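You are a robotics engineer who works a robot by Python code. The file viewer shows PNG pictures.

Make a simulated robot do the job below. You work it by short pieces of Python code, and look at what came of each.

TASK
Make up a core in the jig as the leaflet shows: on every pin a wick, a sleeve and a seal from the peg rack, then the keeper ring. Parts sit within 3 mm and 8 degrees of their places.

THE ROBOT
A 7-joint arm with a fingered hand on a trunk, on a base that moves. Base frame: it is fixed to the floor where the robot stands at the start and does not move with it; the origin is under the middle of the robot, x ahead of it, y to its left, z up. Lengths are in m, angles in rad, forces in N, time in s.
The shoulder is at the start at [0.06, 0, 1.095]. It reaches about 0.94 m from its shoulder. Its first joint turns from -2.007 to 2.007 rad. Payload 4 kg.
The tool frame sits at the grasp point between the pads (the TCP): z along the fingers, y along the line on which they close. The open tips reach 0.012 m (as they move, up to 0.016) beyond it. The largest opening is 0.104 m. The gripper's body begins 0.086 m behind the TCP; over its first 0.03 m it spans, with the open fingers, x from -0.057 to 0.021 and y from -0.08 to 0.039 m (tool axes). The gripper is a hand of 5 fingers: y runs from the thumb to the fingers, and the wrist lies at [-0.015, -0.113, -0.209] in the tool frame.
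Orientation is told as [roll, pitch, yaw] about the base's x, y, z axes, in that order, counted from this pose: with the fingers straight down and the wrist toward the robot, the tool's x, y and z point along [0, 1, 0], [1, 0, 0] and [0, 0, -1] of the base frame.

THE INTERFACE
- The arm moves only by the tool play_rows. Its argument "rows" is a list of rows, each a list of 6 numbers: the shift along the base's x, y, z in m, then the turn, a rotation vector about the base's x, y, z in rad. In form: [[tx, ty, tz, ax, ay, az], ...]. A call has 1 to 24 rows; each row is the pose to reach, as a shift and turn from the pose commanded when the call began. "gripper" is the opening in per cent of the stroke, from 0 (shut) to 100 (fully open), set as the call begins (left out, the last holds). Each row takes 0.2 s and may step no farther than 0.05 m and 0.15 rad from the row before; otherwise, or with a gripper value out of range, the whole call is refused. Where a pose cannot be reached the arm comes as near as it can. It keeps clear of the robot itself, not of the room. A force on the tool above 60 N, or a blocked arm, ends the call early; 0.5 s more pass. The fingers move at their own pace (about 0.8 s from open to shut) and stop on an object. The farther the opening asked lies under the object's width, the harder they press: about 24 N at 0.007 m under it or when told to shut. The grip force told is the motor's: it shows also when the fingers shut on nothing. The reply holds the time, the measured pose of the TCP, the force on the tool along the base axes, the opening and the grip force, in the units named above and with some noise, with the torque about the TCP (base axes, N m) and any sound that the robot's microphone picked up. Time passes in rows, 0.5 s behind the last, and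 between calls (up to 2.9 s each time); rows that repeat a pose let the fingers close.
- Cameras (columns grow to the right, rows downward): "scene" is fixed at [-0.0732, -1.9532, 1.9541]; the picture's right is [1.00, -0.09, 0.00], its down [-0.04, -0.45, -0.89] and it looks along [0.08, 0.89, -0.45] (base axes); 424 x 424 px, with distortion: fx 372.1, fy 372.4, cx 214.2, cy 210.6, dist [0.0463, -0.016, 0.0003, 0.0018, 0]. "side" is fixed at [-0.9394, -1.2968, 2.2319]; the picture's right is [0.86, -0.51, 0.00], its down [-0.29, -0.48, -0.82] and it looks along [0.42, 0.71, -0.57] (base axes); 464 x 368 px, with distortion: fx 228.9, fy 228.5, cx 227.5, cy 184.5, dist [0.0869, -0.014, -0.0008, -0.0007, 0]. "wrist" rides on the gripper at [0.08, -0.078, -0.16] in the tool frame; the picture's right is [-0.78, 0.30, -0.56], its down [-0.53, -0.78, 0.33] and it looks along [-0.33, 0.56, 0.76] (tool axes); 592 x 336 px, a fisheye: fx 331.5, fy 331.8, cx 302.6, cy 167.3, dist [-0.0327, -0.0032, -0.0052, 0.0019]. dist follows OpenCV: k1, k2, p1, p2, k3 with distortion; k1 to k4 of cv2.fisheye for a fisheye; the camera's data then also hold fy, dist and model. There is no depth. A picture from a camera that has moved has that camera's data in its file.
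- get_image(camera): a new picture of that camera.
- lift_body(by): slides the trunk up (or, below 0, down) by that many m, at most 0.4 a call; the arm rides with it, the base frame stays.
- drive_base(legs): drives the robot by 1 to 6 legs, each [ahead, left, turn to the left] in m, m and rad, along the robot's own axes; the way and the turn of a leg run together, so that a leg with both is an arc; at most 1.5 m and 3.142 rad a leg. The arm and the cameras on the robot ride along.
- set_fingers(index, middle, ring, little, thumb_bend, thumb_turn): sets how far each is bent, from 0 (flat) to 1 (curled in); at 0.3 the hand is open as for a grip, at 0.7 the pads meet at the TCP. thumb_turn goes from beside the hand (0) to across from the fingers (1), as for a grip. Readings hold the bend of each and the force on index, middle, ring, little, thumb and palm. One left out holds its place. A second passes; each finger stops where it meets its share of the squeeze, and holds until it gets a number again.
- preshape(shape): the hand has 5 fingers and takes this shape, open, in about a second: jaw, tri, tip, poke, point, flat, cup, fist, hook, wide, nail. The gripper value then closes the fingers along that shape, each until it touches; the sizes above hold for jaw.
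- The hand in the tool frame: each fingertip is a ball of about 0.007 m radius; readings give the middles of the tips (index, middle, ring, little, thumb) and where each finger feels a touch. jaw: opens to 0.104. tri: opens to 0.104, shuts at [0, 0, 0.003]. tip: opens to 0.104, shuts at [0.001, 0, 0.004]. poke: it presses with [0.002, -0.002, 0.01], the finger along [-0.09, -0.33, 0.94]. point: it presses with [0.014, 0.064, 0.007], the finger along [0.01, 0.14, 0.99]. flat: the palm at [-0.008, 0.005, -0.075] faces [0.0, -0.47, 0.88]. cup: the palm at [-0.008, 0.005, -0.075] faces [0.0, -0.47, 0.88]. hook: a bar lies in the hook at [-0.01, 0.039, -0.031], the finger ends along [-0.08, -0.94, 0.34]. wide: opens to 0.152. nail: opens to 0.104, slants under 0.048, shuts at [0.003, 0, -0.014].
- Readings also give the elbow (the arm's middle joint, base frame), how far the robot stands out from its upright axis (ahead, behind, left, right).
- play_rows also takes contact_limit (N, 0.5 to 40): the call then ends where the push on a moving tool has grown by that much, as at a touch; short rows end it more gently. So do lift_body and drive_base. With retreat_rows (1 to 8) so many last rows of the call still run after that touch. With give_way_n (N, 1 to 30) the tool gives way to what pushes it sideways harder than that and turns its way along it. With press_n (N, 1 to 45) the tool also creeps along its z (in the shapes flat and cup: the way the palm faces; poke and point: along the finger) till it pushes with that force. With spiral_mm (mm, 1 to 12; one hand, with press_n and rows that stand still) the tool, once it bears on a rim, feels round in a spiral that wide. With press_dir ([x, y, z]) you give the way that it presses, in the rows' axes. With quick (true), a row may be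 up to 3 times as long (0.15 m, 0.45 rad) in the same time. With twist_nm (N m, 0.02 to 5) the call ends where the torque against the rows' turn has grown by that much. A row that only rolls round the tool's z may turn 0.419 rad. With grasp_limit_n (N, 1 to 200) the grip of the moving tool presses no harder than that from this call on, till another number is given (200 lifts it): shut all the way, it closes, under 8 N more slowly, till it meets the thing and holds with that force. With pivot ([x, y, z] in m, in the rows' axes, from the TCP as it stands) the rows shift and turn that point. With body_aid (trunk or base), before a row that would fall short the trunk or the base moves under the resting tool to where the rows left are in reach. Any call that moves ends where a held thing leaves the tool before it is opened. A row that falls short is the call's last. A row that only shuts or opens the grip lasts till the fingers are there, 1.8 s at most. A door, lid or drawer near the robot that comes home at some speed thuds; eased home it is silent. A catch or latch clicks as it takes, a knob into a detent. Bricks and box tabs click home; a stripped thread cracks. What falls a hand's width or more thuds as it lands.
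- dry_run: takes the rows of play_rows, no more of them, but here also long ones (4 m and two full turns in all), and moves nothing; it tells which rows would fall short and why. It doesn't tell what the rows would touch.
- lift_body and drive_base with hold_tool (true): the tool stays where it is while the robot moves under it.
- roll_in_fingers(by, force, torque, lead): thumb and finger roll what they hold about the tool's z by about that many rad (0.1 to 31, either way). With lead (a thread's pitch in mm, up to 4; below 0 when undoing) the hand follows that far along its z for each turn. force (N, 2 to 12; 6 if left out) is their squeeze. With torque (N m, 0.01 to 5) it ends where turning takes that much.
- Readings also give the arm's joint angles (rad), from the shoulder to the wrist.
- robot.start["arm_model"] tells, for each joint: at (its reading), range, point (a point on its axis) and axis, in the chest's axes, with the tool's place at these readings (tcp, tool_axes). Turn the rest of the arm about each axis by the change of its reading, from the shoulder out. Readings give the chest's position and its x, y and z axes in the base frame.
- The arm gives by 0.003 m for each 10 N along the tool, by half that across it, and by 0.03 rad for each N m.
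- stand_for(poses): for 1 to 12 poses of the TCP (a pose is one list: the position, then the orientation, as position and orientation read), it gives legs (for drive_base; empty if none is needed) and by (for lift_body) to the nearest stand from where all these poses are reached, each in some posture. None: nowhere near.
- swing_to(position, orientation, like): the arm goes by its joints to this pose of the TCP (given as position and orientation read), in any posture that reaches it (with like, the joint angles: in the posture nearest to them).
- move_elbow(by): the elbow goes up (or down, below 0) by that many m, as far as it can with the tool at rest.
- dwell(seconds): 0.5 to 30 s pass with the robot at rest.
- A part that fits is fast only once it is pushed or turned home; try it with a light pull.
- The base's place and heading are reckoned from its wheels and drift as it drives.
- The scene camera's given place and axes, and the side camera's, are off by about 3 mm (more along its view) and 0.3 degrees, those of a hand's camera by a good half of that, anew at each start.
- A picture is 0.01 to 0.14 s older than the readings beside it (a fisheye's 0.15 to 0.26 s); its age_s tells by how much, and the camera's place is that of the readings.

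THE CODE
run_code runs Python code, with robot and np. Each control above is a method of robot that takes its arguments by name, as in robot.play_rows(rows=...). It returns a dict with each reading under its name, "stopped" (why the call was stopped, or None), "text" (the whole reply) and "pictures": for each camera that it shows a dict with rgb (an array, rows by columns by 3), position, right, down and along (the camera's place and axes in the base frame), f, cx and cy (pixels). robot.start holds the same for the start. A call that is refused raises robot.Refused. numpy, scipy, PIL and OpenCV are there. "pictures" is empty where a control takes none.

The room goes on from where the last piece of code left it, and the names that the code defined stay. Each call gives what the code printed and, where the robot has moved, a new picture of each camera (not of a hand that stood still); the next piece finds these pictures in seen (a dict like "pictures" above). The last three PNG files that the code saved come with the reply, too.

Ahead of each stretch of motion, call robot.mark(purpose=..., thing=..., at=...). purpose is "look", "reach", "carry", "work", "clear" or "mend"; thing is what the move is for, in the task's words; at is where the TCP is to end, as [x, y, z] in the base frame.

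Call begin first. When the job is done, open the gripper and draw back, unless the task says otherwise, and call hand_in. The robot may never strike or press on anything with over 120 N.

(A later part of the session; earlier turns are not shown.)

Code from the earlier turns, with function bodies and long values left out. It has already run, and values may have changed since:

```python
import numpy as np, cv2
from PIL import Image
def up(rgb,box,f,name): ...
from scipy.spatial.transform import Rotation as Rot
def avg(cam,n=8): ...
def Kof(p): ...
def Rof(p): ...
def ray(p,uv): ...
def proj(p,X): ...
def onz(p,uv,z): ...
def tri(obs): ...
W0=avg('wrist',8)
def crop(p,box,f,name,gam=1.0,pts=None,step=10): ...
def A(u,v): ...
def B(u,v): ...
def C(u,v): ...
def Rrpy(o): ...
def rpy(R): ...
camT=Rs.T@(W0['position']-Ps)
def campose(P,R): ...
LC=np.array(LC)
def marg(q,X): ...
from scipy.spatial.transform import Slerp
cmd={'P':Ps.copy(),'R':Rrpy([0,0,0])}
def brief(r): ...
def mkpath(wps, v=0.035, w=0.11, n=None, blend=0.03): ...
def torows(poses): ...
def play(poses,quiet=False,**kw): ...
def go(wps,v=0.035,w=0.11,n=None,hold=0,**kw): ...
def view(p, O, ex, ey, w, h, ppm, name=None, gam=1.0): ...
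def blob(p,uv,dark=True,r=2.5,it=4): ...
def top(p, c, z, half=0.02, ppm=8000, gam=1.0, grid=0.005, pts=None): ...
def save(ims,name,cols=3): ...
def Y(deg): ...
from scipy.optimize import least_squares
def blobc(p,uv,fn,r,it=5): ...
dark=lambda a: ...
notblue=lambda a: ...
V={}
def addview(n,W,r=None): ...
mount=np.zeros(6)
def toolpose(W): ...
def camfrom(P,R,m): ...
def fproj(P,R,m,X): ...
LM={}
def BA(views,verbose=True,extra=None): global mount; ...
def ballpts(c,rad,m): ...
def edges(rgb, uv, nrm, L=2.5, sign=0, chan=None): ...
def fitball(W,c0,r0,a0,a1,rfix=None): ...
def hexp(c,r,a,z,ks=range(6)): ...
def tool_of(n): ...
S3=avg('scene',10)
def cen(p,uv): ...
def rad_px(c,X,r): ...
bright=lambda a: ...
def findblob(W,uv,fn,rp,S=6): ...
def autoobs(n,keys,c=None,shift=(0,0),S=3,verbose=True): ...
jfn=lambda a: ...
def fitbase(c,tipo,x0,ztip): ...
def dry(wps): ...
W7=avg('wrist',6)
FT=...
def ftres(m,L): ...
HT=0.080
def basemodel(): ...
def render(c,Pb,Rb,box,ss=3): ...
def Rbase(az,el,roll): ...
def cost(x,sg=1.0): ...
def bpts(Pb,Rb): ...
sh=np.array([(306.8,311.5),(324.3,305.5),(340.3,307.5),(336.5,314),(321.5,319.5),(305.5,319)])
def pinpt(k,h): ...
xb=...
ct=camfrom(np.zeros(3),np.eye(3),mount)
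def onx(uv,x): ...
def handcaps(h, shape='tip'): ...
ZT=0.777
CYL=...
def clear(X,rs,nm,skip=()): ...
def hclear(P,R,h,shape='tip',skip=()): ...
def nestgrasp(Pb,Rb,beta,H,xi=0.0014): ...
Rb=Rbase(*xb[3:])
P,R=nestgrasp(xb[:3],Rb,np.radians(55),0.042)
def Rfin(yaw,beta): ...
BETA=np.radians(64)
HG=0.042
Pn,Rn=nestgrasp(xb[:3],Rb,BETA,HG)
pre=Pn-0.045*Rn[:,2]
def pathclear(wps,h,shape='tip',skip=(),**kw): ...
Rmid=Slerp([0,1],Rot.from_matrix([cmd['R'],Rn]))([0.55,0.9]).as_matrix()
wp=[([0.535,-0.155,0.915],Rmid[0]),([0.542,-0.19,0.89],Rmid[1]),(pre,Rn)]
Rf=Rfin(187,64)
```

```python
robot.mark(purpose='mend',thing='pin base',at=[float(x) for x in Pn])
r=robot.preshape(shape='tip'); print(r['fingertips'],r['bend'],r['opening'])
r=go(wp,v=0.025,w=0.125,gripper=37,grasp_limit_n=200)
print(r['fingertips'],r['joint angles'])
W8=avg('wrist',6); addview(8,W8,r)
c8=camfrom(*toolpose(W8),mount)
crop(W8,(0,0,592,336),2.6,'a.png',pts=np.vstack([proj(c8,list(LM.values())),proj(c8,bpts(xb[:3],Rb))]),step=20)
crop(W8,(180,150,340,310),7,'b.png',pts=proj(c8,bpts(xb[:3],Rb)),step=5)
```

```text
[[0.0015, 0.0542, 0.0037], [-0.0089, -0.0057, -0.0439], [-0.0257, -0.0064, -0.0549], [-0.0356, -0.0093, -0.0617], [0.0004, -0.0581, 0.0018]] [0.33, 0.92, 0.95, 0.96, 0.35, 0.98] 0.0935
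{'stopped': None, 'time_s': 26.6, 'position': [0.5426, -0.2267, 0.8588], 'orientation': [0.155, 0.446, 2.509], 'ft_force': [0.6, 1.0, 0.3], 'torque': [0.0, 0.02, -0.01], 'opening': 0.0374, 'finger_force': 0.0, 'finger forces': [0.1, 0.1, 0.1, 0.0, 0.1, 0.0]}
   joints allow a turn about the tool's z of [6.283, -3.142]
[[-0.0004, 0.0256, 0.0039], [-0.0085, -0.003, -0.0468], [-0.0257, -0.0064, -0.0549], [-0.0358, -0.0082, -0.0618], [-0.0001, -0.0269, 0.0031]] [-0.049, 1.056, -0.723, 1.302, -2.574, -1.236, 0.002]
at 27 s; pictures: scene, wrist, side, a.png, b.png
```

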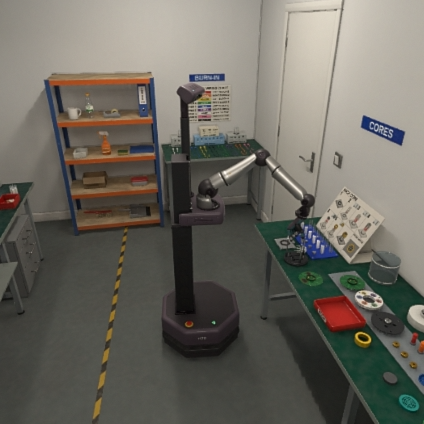

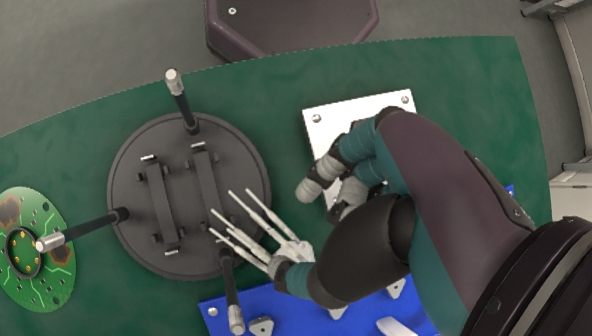

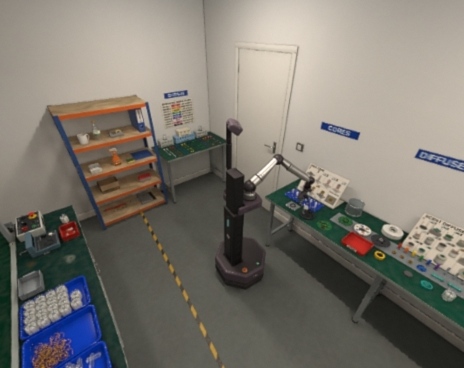

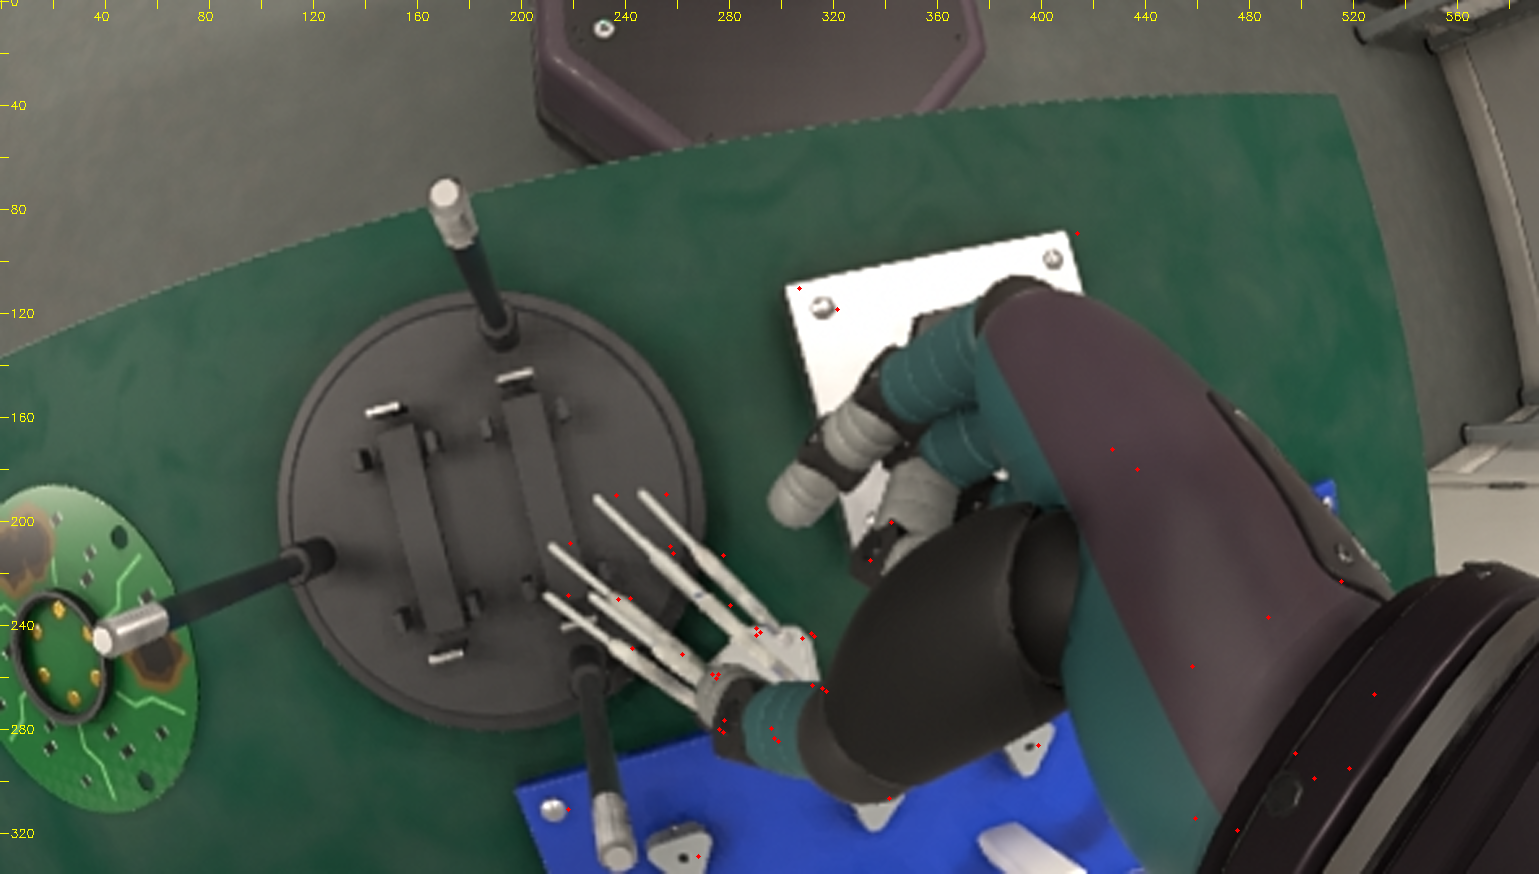

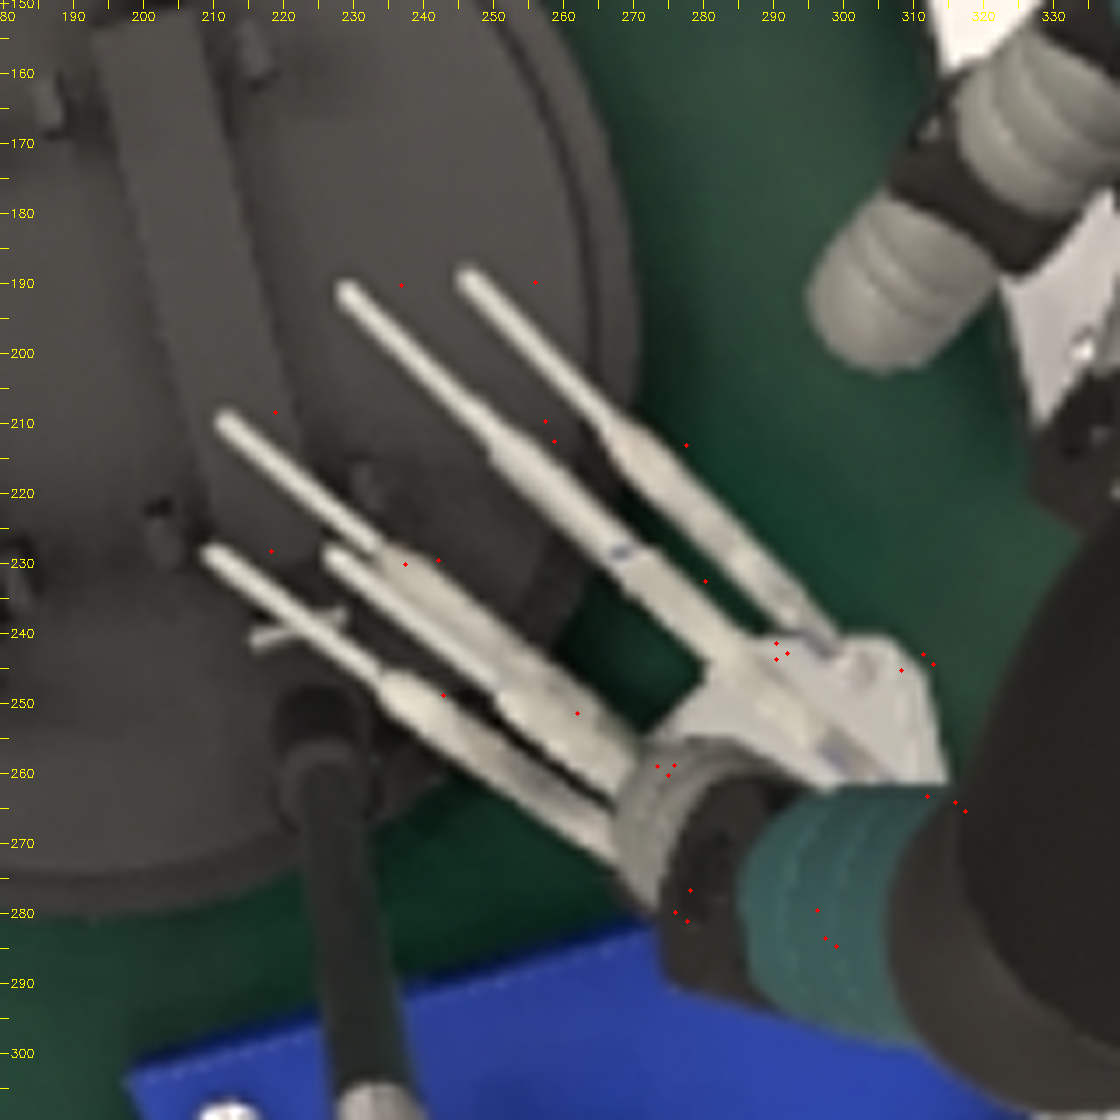

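```python
autoobs(8,['s5','s3','rFR'],shift=(-5,0.5))
a=crop(W8,(290,80,425,130),10,None,step=5); Image.fromarray(a).save('a.png')
V[8]['obs'].update(jc2=np.array([301.9,109.4]),jFR=np.array([315.7,117.6]),jc3=np.array([409.4,88.2]),jFL=np.array([404.4,99.0]))
V[7]['obs'].update(jFL=np.array([126.3,244.3])); V[0]['obs'].update(jFL=np.array([149.2,69.4]))
V[8]['obs'].update(p1=np.array([237.3,329.3]),p3=np.array([40.3,245.7]))
V[4]['obs'].update(p1=np.array([143.3,122.5]),p3=np.array([183,327.])); V[5]['obs'].update(p3=np.array([175.7,173.7]))
crop(W7,(105,225,150,265),12,'b.png',step=5,pts=[V[7]['obs']['jFL'],V[7]['obs']['jc3']])
ft8=np.array(r['fingertips']); b8=fitball(W8,(305,192),10.7,40,190,10.65); print(b8,fproj(np.zeros(3),np.eye(3),mount,ft8[0])); FT.append((ft8[0],b8[0],.3))
BA([0,1,2,3,4,5,7,8],extra=ftres,verbose=False); print([np.round(fproj(np.zeros(3),np.eye(3),mount,c)[0]-uv,1) for c,uv,sg in FT])
def rep(ns):
  for n in ns:
    if 'P' in V[n]: print(n,'est-pic',np.round((V[n]['P']-toolpose(V[n]['W'])[0])*1e3,1),'est-cmd',np.round((V[n]['P']-V[n]['cmd'][0])*1e3,1),np.round(Rot.from_matrix(V[n]['R']@V[n]['cmd'][1].T).as_rotvec()*1e3,1),'est-read',np.round((V[n]['P']-V[n]['r']['position'])*1e3,1) if V[n]['r'] else None,'max px',np.round(max(np.abs(proj(V[n]['c'],LM[k])[0]-uv).max() for k,uv in V[n]['obs'].items() if k in LM),1))
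rep(V)
print({k:np.round(v,4) for k,v in LM.items()})
c7=V[7]['c'];c8=V[8]['c']
t8={0:(246.6,189.8),1:(229.2,191.4),2:(211.6,209.9),3:(209.9,228.4),4:(227.2,228.9)}
def f(x):
    Rb=Rbase(*x[3:]); P_=lambda ks,h:np.array([pinpt(k,h) for k in ks])@Rb.T+x[:3]
    return np.r_[((proj(c7,P_([-k for k in range(6)],HT-0.0274))-sh)*[.7,.2]).ravel(),(proj(c7,P_([-1,-2],HT-0.001))-[(331.5,330),(347.3,330)]).ravel(),
       (proj(c8,P_(list(t8),HT-0.001))-list(t8.values())).ravel(),0.3*(proj(c8,P_([0,3,4,2],HT-0.0274))-[(267.5,211.7),(235.5,248),(252.5,250.5),(236,229.5)]).ravel(),0.5*(proj(c8,P_([0],0.006))-[(301.3,245.3)]).ravel()]
so=least_squares(f,xb,x_scale=[.003]*3+[.08]*3); xb=so.x; Rb=Rbase(*xb[3:]); print(xb[:3],np.degrees(xb[3:]),np.round(so.fun,1))
def overlay(W,c,Pb,Rb,box,f_,name):
    m=render(c,Pb,Rb,box); im=crop(W,box,f_,None,step=5)
    mm=cv2.resize(m,None,fx=f_,fy=f_,interpolation=cv2.INTER_CUBIC)>0.5
    cs,_=cv2.findContours(mm.astype(np.uint8),cv2.RETR_LIST,cv2.CHAIN_APPROX_NONE); cv2.drawContours(im,cs,-1,(255,0,255),1); Image.fromarray(im).save(name)
overlay(W8,c8,xb[:3],Rb,(200,175,330,295),9,'c.png')
```

```text
s5 [-0.6  0. ]; s3 [ 1.4 -0.1]; rFR [-0.8 -0.2]; 
(array([305.9116, 191.964 ]), 10.65, np.float64(0.27)) [[307.5349 192.3569]]
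mount [ 1.48 -0.5   1.07  4.26  3.35 -0.2 ] cost 123.15395990253764
[array([-0.2, -0. ]), array([-0.7,  0.3]), array([2.4, 2. ]), array([-0.4, -0.5]), array([-0.6, -0.5]), array([3. , 2.6]), array([1.3, 0.2])]
0 est-pic [-1.5 -0.2 -0.3] est-cmd [-436.    99.3  107.3] [ -0.4   1.2 136.7] est-read None max px 0.5
1 est-pic [-1.4 -2.4 -1.3] est-cmd [-162.2  111.1  136.3] [ 199.5 -522.3  -37.2] est-read None max px 4.4
2 est-pic [-0.1  0.6  1. ] est-cmd [-2.8  0.5  1.3] [-2.9  7.4 -0.7] est-read [-1.3  1.6  1.2] max px 0.3
3 est-pic [-0.6  0.3  2. ] est-cmd [-1.8  0.3 -0.5] [5.3 1.4 4.9] est-read [0.6 0.5 0. ] max px 0.2
4 est-pic [ 2.9 -0.2  0.4] est-cmd [-1.9 -0.4 -1.3] [ 0.8  1.3 -0.3] est-read [-1.   0.   0.3] max px 0.3
5 est-pic [ 0.1 -0.1 -0.8] est-cmd [-2.2 -0.4 -0.4] [3.  6.  0.3] est-read [-0.5  0.4 -2. ] max px 0.7
7 est-pic [ 0.3 -0.4 -0.3] est-cmd [-1.3 -0.4  0.2] [ 1.3  2.9 12.5] est-read [-1.3 -0.4  0.2] max px 0.3
8 est-pic [ 1.3  3.4 -0.1] est-cmd [-0.2 -1.6  1.4] [-5.4  9.3  7.8] est-read [-0.2  0.1 -0.8] max px 0.3
{'g3': array([ 0.7217, -0.1342,  0.791 ]), 'g4': array([ 0.7283, -0.1877,  0.7908]), 'g5': array([ 0.7346, -0.2417,  0.791 ]), 'gs1': array([ 0.79  , -0.4524,  0.7834]), 'gs2': array([ 0.659 , -0.4686,  0.7827]), 'lc': array([ 0.8193, -0.2933,  0.8369]), 'rBR': array([ 0.754 , -0.2749,  0.7859]), 'rFR': array([ 0.6147, -0.2917,  0.786 ]), 's3': array([ 0.6265, -0.1329,  0.7976]), 's4': array([ 0.6294, -0.1898,  0.7976]), 's5': array([ 0.6342, -0.2546,  0.7975]), 't0': array([ 0.7208, -0.3593,  0.8566]), 't1': array([ 0.7283, -0.3751,  0.8565]), 't2': array([ 0.7182, -0.3897,  0.8566]), 't3': array([ 0.7007, -0.3883,  0.8565]), 'w4': array([ 0.6741, -0.1947,  0.8306]), 'w5': array([ 0.6805, -0.2484,  0.8306]), 's2': array([ 0.617 , -0.0606,  0.7975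]), 'w3': array([ 0.6677, -0.1408,  0.8305]), 'jBR': array([ 0.54  , -0.1743,  0.7877]), 'jc1': array([ 0.5508, -0.1829,  0.7876]), 'jFR': array([ 0.4702, -0.1828,  0.7877]), 'jc2': array([ 0.4622, -0.1938,  0.7872]), 'u0': array([ 0.6339, -0.3623,  0.8564]), 'u1': array([ 0.6253, -0.347 ,  0.8564]), 'u2': array([ 0.6077, -0.3465,  0.8566]), 'u4': array([ 0.607 , -0.3772,  0.8566]), 's0': array([0.6063, 0.0365, 0.7976]), 's1': array([ 0.6087, -0.0159,  0.7976]), 'w0': array([0.6487, 0.0205, 0.8306]), 'w1': array([ 0.6551, -0.0334,  0.8306]), 'w2': array([ 0.6614, -0.0872,  0.8306]), 'g0': array([0.703 , 0.0272, 0.7909]), 'g1': array([ 0.7075, -0.0267,  0.791 ]), 'g2': array([ 0.7073, -0.0822,  0.7913]), 'rBL': array([0.7138, 0.0633, 0.7859]), 'jBL': array([ 0.5291, -0.0844,  0.7876]), 'jc0': array([ 0.5379, -0.0733,  0.7875]), 'jc3': array([ 0.4489, -0.085 ,  0.7874]), 'jFL': array([ 0.4595, -0.0933,  0.7876]), 'p1': array([ 0.5656, -0.2716,  0.9291]), 'p3': array([ 0.5248, -0.3463,  0.9269])}
[ 0.5844 -0.2216  0.793 ] [217.7207  27.531  269.8791] [ 0.3 -0.3  0.3 -0.5 -0.3 -0.6  0.6 -0.3 -0.3 -0.2  0.4 -0.3 -0.2 -0.4 -0.4  0.1 -0.3  0.  -0.5 -0.2 -0.1 -0.5  0.  -0.1  0.1  0.2  0.4  0.3 -0.1  0.2  0.1
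 -0.1 -0.3  0.1  0.6 -0.1]
at 27 s; pictures: a.png, b.png, c.png
```

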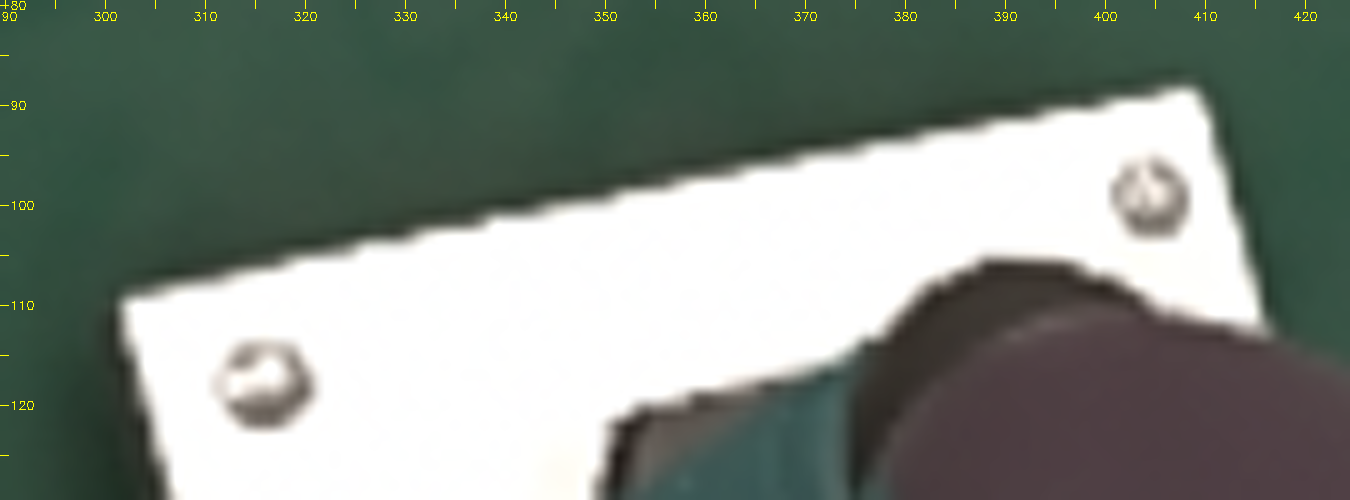

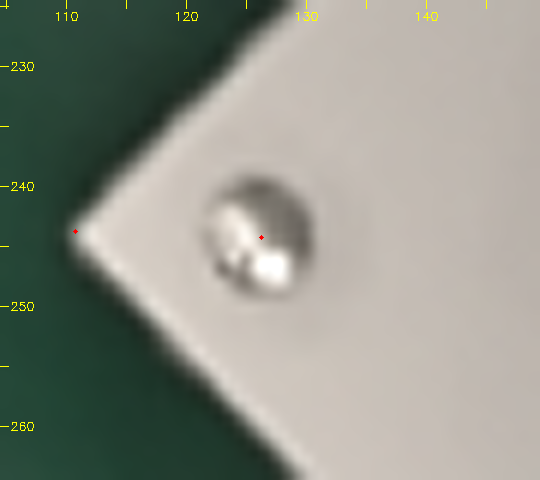

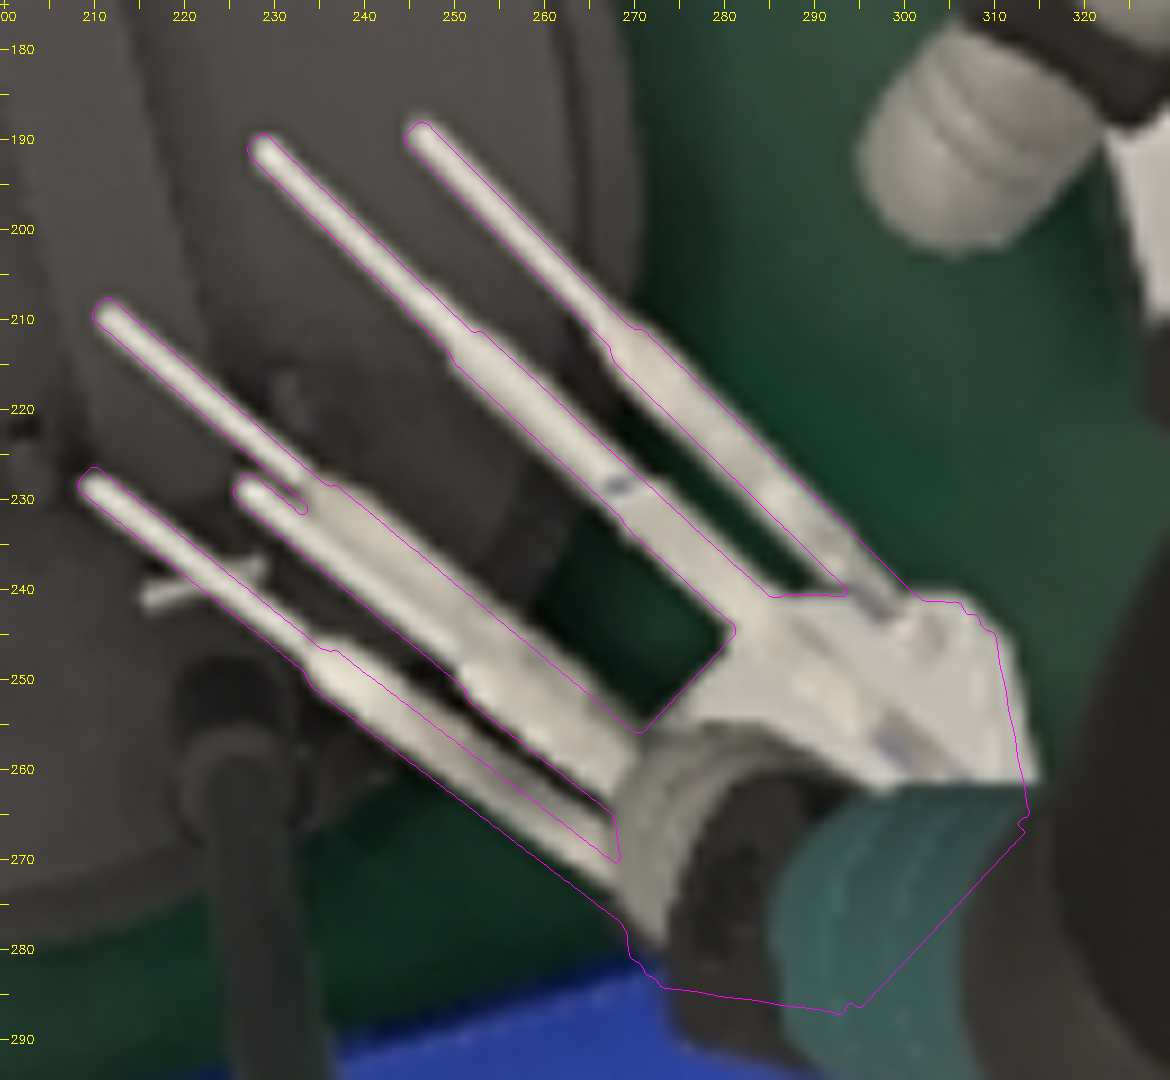

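```python
CYL['post1']=((0.5657,-0.2716),0.0033,0.929)
def nestgrasp(Pb,Rb,beta,H,xi=0.0014):
    a_=Rb[:,2]; n_=Rb@np.array([np.cos(np.pi/6),np.sin(np.pi/6),0]); x_=Rb@np.array([np.cos(2*np.pi/3),np.sin(2*np.pi/3),0])
    z=-np.cos(beta)*a_+np.sin(beta)*x_; R=np.c_[np.cross(n_,z),n_,z]
    return Pb+H*a_+xi*x_-0.0035*z+0.0006*n_,R
for H in (0.038,0.041,0.044,0.047):
  for be in (60,64,68):
    P,R=nestgrasp(xb[:3],Rb,np.radians(be),H,0.0008); print(H,be,P,hclear(P,R,0.0262)[:3])
```

```text
0.038 60 [ 0.5562 -0.2414  0.8128] [(0.5, 'fix', 'f1'), (1.1, 'fix0', 'f1'), (2.0, 'post1', 't3')]
0.038 64 [ 0.5563 -0.2412  0.8128] [(0.6, 'fix', 'f1'), (1.3, 'fix0', 'f1'), (4.7, 'post1', 't3')]
0.038 68 [ 0.5565 -0.2411  0.8128] [(0.6, 'fix', 'f1'), (1.4, 'fix0', 'f1'), (4.9, 'post1b', 't1')]
0.041 60 [ 0.5541 -0.2431  0.8142] [(-0.7, 'fix', 'f1'), (0.8, 'post1', 't3'), (1.9, 'fix0', 'f1')]
0.041 64 [ 0.5542 -0.2429  0.8142] [(-0.6, 'fix', 'f1'), (2.1, 'fix0', 'f1'), (3.0, 'post1', 't2')]
0.041 68 [ 0.5544 -0.2427  0.8142] [(-0.5, 'fix', 'f1'), (2.2, 'fix0', 'f1'), (3.1, 'post1b', 't1')]
0.044 60 [ 0.552  -0.2447  0.8156] [(-1.0, 'fix', 'f1'), (-0.9, 'post1', 't2'), (1.8, 'post1b', 't1')]
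0.044 64 [ 0.5521 -0.2445  0.8156] [(-0.8, 'fix', 'f1'), (0.7, 'post1', 't2'), (1.9, 'post1b', 't1')]
0.044 68 [ 0.5523 -0.2443  0.8156] [(-0.7, 'fix', 'f1'), (1.9, 'post1b', 't1'), (2.0, 'post1', 't1')]
0.047 60 [ 0.5499 -0.2463  0.817 ] [(-3.1, 'post1', 't2'), (-0.3, 'fix', 'f1'), (1.4, 'post1b', 't1')]
0.047 64 [ 0.55   -0.2461  0.817 ] [(-1.6, 'post1', 't2'), (-0.2, 'fix', 'f1'), (1.4, 'post1b', 't1')]
0.047 68 [ 0.5502 -0.2459  0.8169] [(-0.4, 'post1', 't1'), (-0.0, 'fix', 'f1'), (1.4, 'post1b', 't1')]
at 27 s; pictures: none, as the robot has not moved
```

```python
def comp(n,P,R):
    # command that should bring the true tool to (P,R), from view n's measured offset
    Pc,Rc=V[n]['cmd']; return np.array(P)+(Pc-V[n]['P']), Rc@V[n]['R'].T@R
BETA=np.radians(65); HG=0.040
P1,R1=nestgrasp(xb[:3],Rb,BETA,HG,-0.0025); print(hclear(P1,R1,0.0262)[:3])
Pc,Rc=comp(8,P1,R1)
r=go([(Pc-0.028*Rc[:,2],Rc),(Pc,Rc)],v=0.005,contact_limit=2.0)
W9=avg('wrist',6); addview(9,W9,r)
c9=camfrom(P1,R1,mount)
overlay(W9,c9,xb[:3],Rb,(215,140,375,300),7,'a.png')
crop(W9,(0,0,592,336),2.6,'b.png',pts=proj(c9,list(LM.values())),step=20)
```

```text
[(2.9, 'fix', 'f1'), (4.8, 'fix0', 'f1'), (6.1, 'post1', 't2')]
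{'stopped': None, 'time_s': 29.3, 'position': [0.5552, -0.24, 0.8155], 'orientation': [0.104, 0.457, 2.49], 'ft_force': [-0.3, -0.2, 0.5], 'torque': [0.02, 0.03, 0.02], 'opening': 0.0374, 'finger_force': 0.1, 'finger forces': [0.1, 0.1, 0.1, 0.0, 0.1, 0.0]}
   joints allow a turn about the tool's z of [6.283, -3.142]
at 29 s; pictures: scene, wrist, side, a.png, b.png
```

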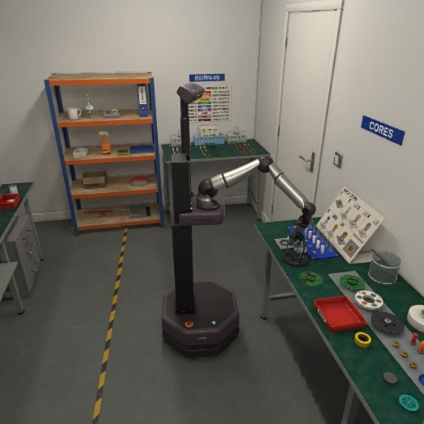

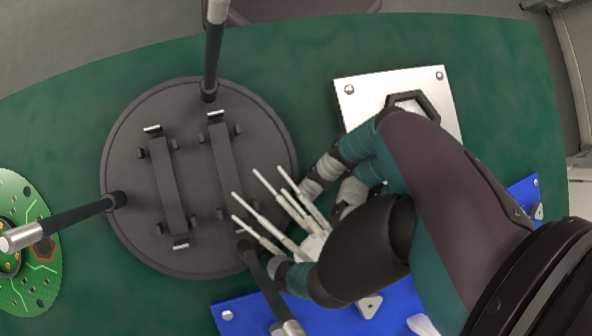

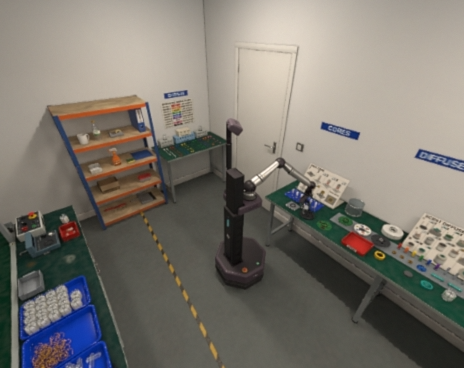

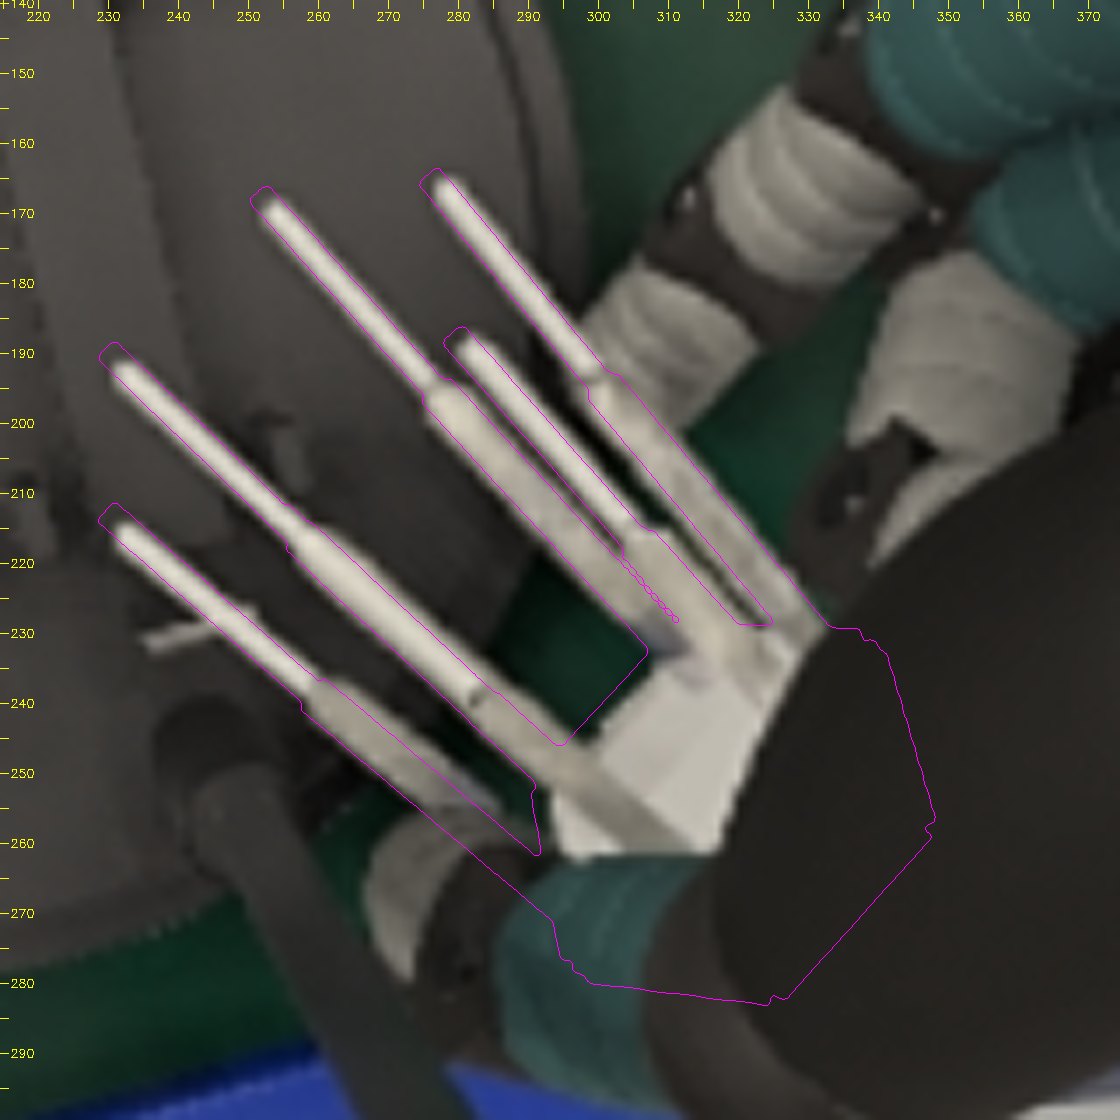

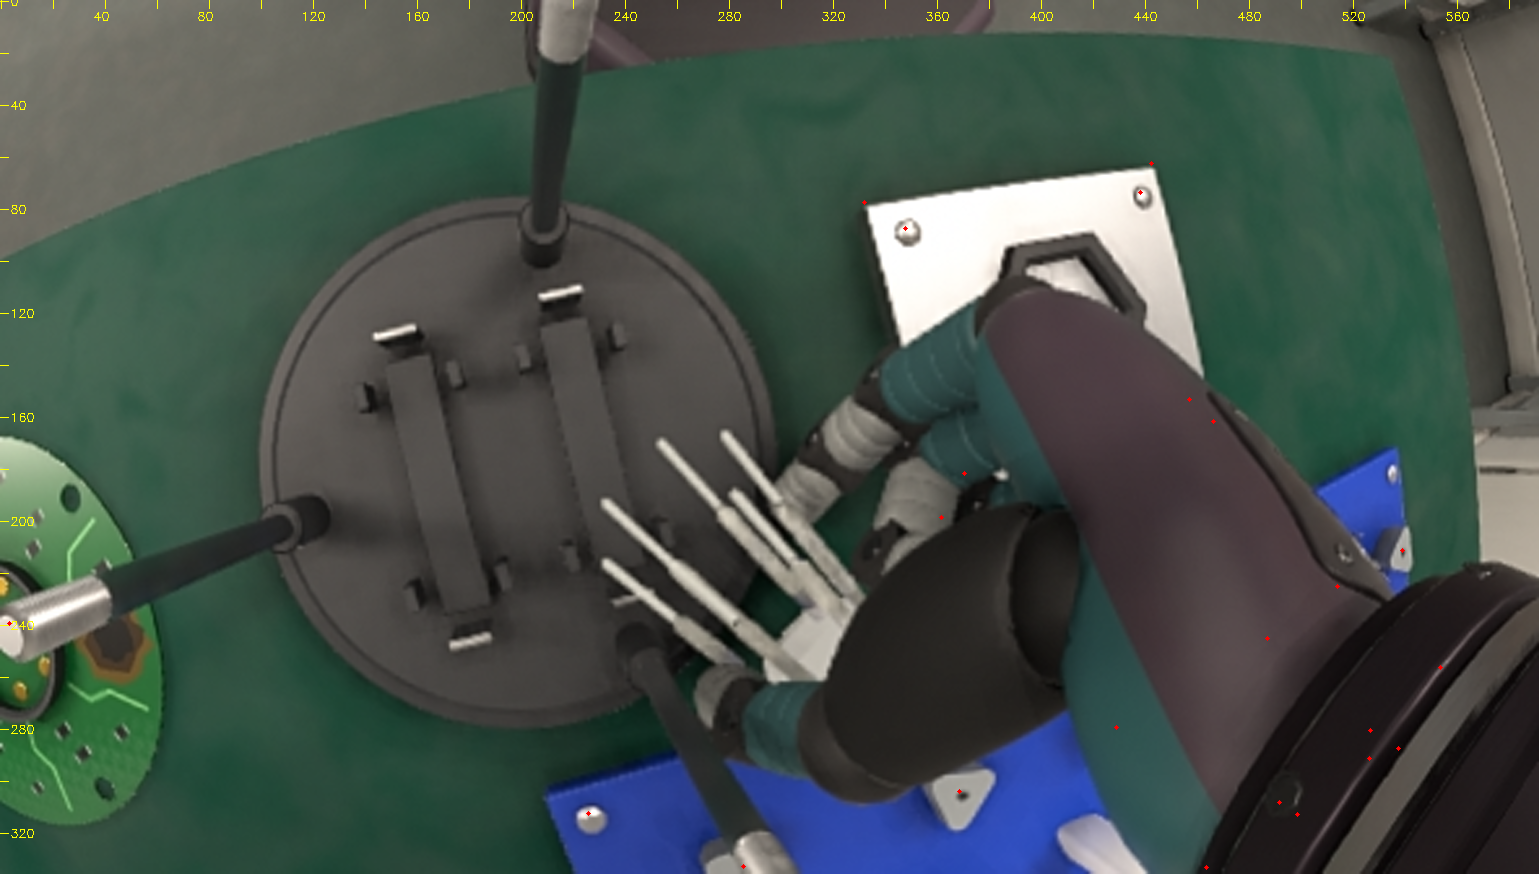

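```python
P2,R2=nestgrasp(xb[:3],Rb,BETA,HG,0.0006)
P=cmd['P']+(P2-P1)
r=play([(P,cmd['R'])]*7,gripper=0,grasp_limit_n=5)
print(r['fingertips'])
W10=avg('wrist',6); addview(10,W10,r)
overlay(W10,camfrom(P2,R2,mount),xb[:3],Rb,(215,140,375,300),7,'a.png')
print('pins in tool',(np.array([pinpt(k,HG) for k in range(6)])@Rb.T+xb[:3]-P2)@R2)
```

```text
{'stopped': None, 'time_s': 31.2, 'position': [0.5566, -0.2422, 0.8131], 'orientation': [0.101, 0.458, 2.489], 'ft_force': [0.6, 0.0, 1.1], 'torque': [0.0, -0.01, 0.01], 'opening': 0.0195, 'finger_force': 3.0, 'finger forces': [5.4, 0.0, 0.1, 0.0, 4.8, 0.0]}
   mean force [0.48, 2.49, 0.83]
   touch [[0.0014, 0.0106, 0.0023], None, None, None, [0.0003, -0.0215, 0.0003]]
   joints allow a turn about the tool's z of [6.283, -3.142]
[[0.0013, 0.0127, 0.0034], [-0.0093, -0.0023, -0.0519], [-0.025, -0.0067, -0.0601], [-0.037, -0.0089, -0.0664], [-0.0005, -0.0241, 0.0028]]
pins in tool [[-0.0039  0.0145 -0.0049]
 [ 0.0034  0.0145  0.0108]
 [ 0.0071 -0.0006  0.0187]
 [ 0.0034 -0.0157  0.0108]
 [-0.0039 -0.0157 -0.0049]
 [-0.0076 -0.0006 -0.0128]]
at 31 s; pictures: scene, wrist, side, a.png
```

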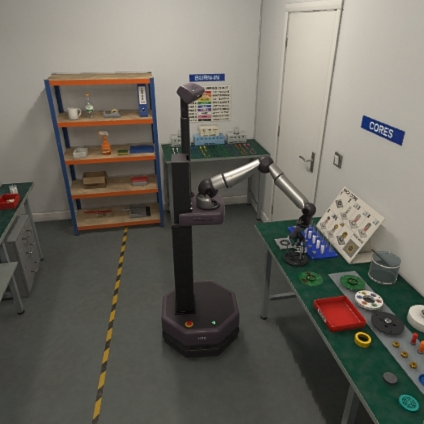

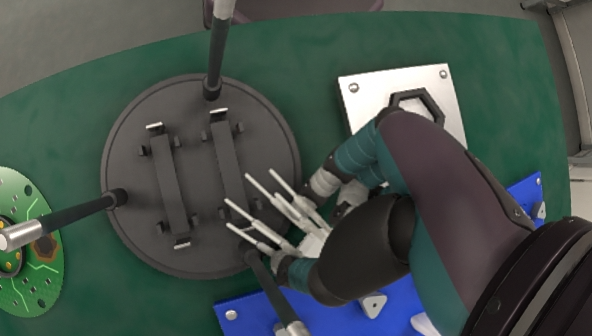

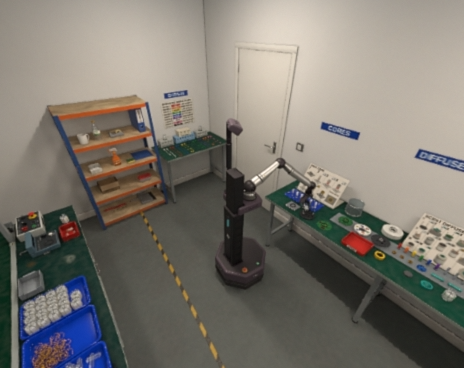

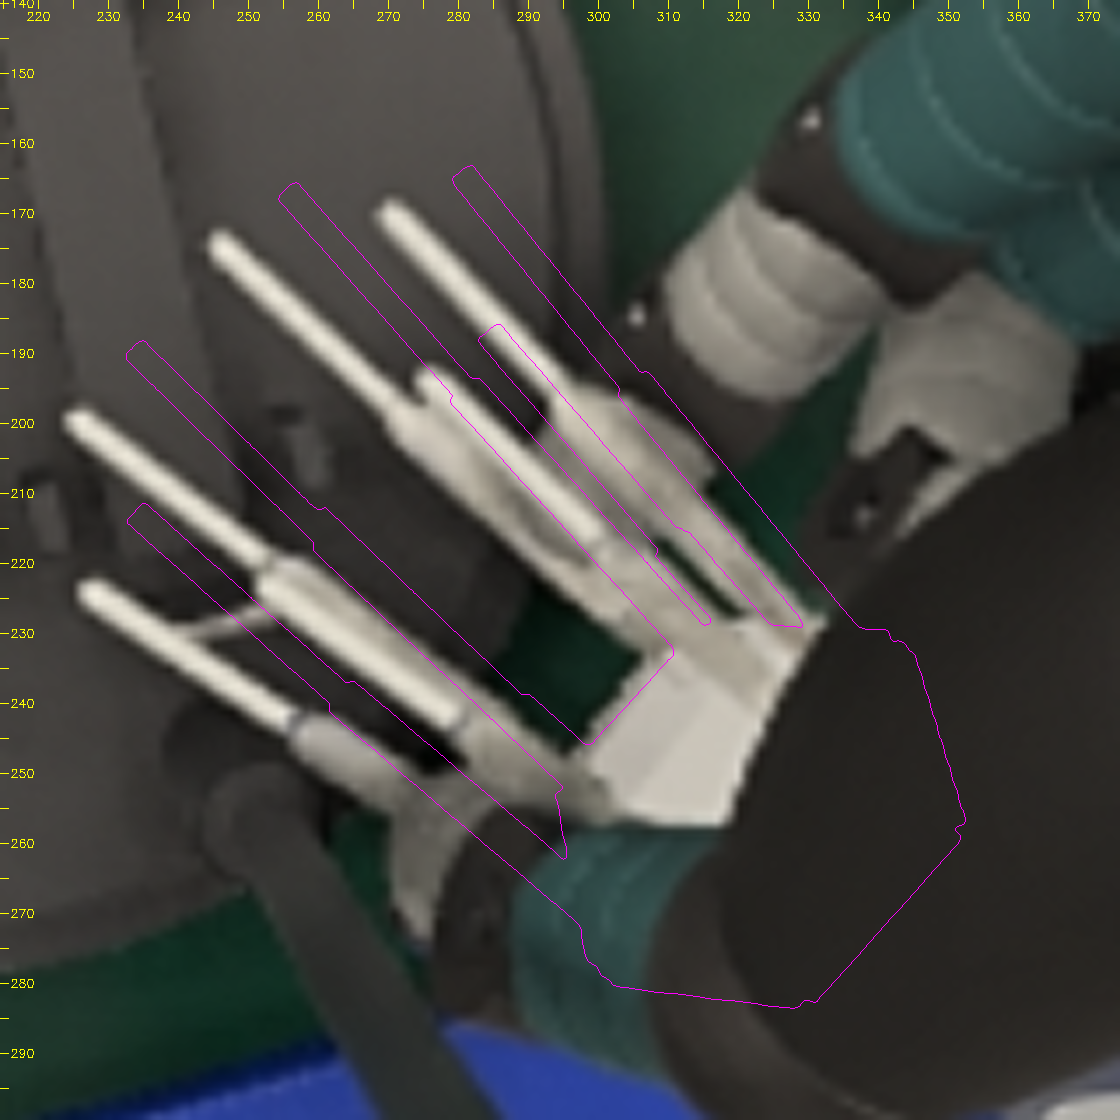

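```python
robot.mark(purpose='mend',thing='pin base',at=[0.5,-0.133,0.83])
P=cmd['P']-0.032*cmd['R'][:,2]+0.004*cmd['R'][:,1]
r=go([(P,None)],v=0.008)
print(r['fingertips'])
W11=avg('wrist',6); addview(11,W11,r)
a=crop(W10,(215,150,345,280),6,None,step=5);b=crop(W11,(215,150,345,280),6,None,step=5)
Image.fromarray(np.hstack([a,b])).save('a.png')
```

```text
{'stopped': None, 'time_s': 32.9, 'position': [0.5443, -0.2276, 0.8403], 'orientation': [0.102, 0.456, 2.489], 'ft_force': [0.1, -0.1, 0.0], 'torque': [0.0, 0.04, -0.03], 'opening': 0.0189, 'finger_force': 3.1, 'finger forces': [5.0, 0.0, 0.0, 0.0, 4.3, 0.1]}
   touch [[0.0016, 0.0123, 0.0007], None, None, None, [0.0005, -0.0201, -0.0008]]
   joints allow a turn about the tool's z of [6.283, -3.142]
[[0.0003, 0.0134, 0.0051], [-0.0098, -0.0031, -0.0532], [-0.0254, -0.006, -0.0609], [-0.0366, -0.0074, -0.0667], [0.0008, -0.0224, 0.0027]]
at 33 s; pictures: scene, wrist, side, a.png
```

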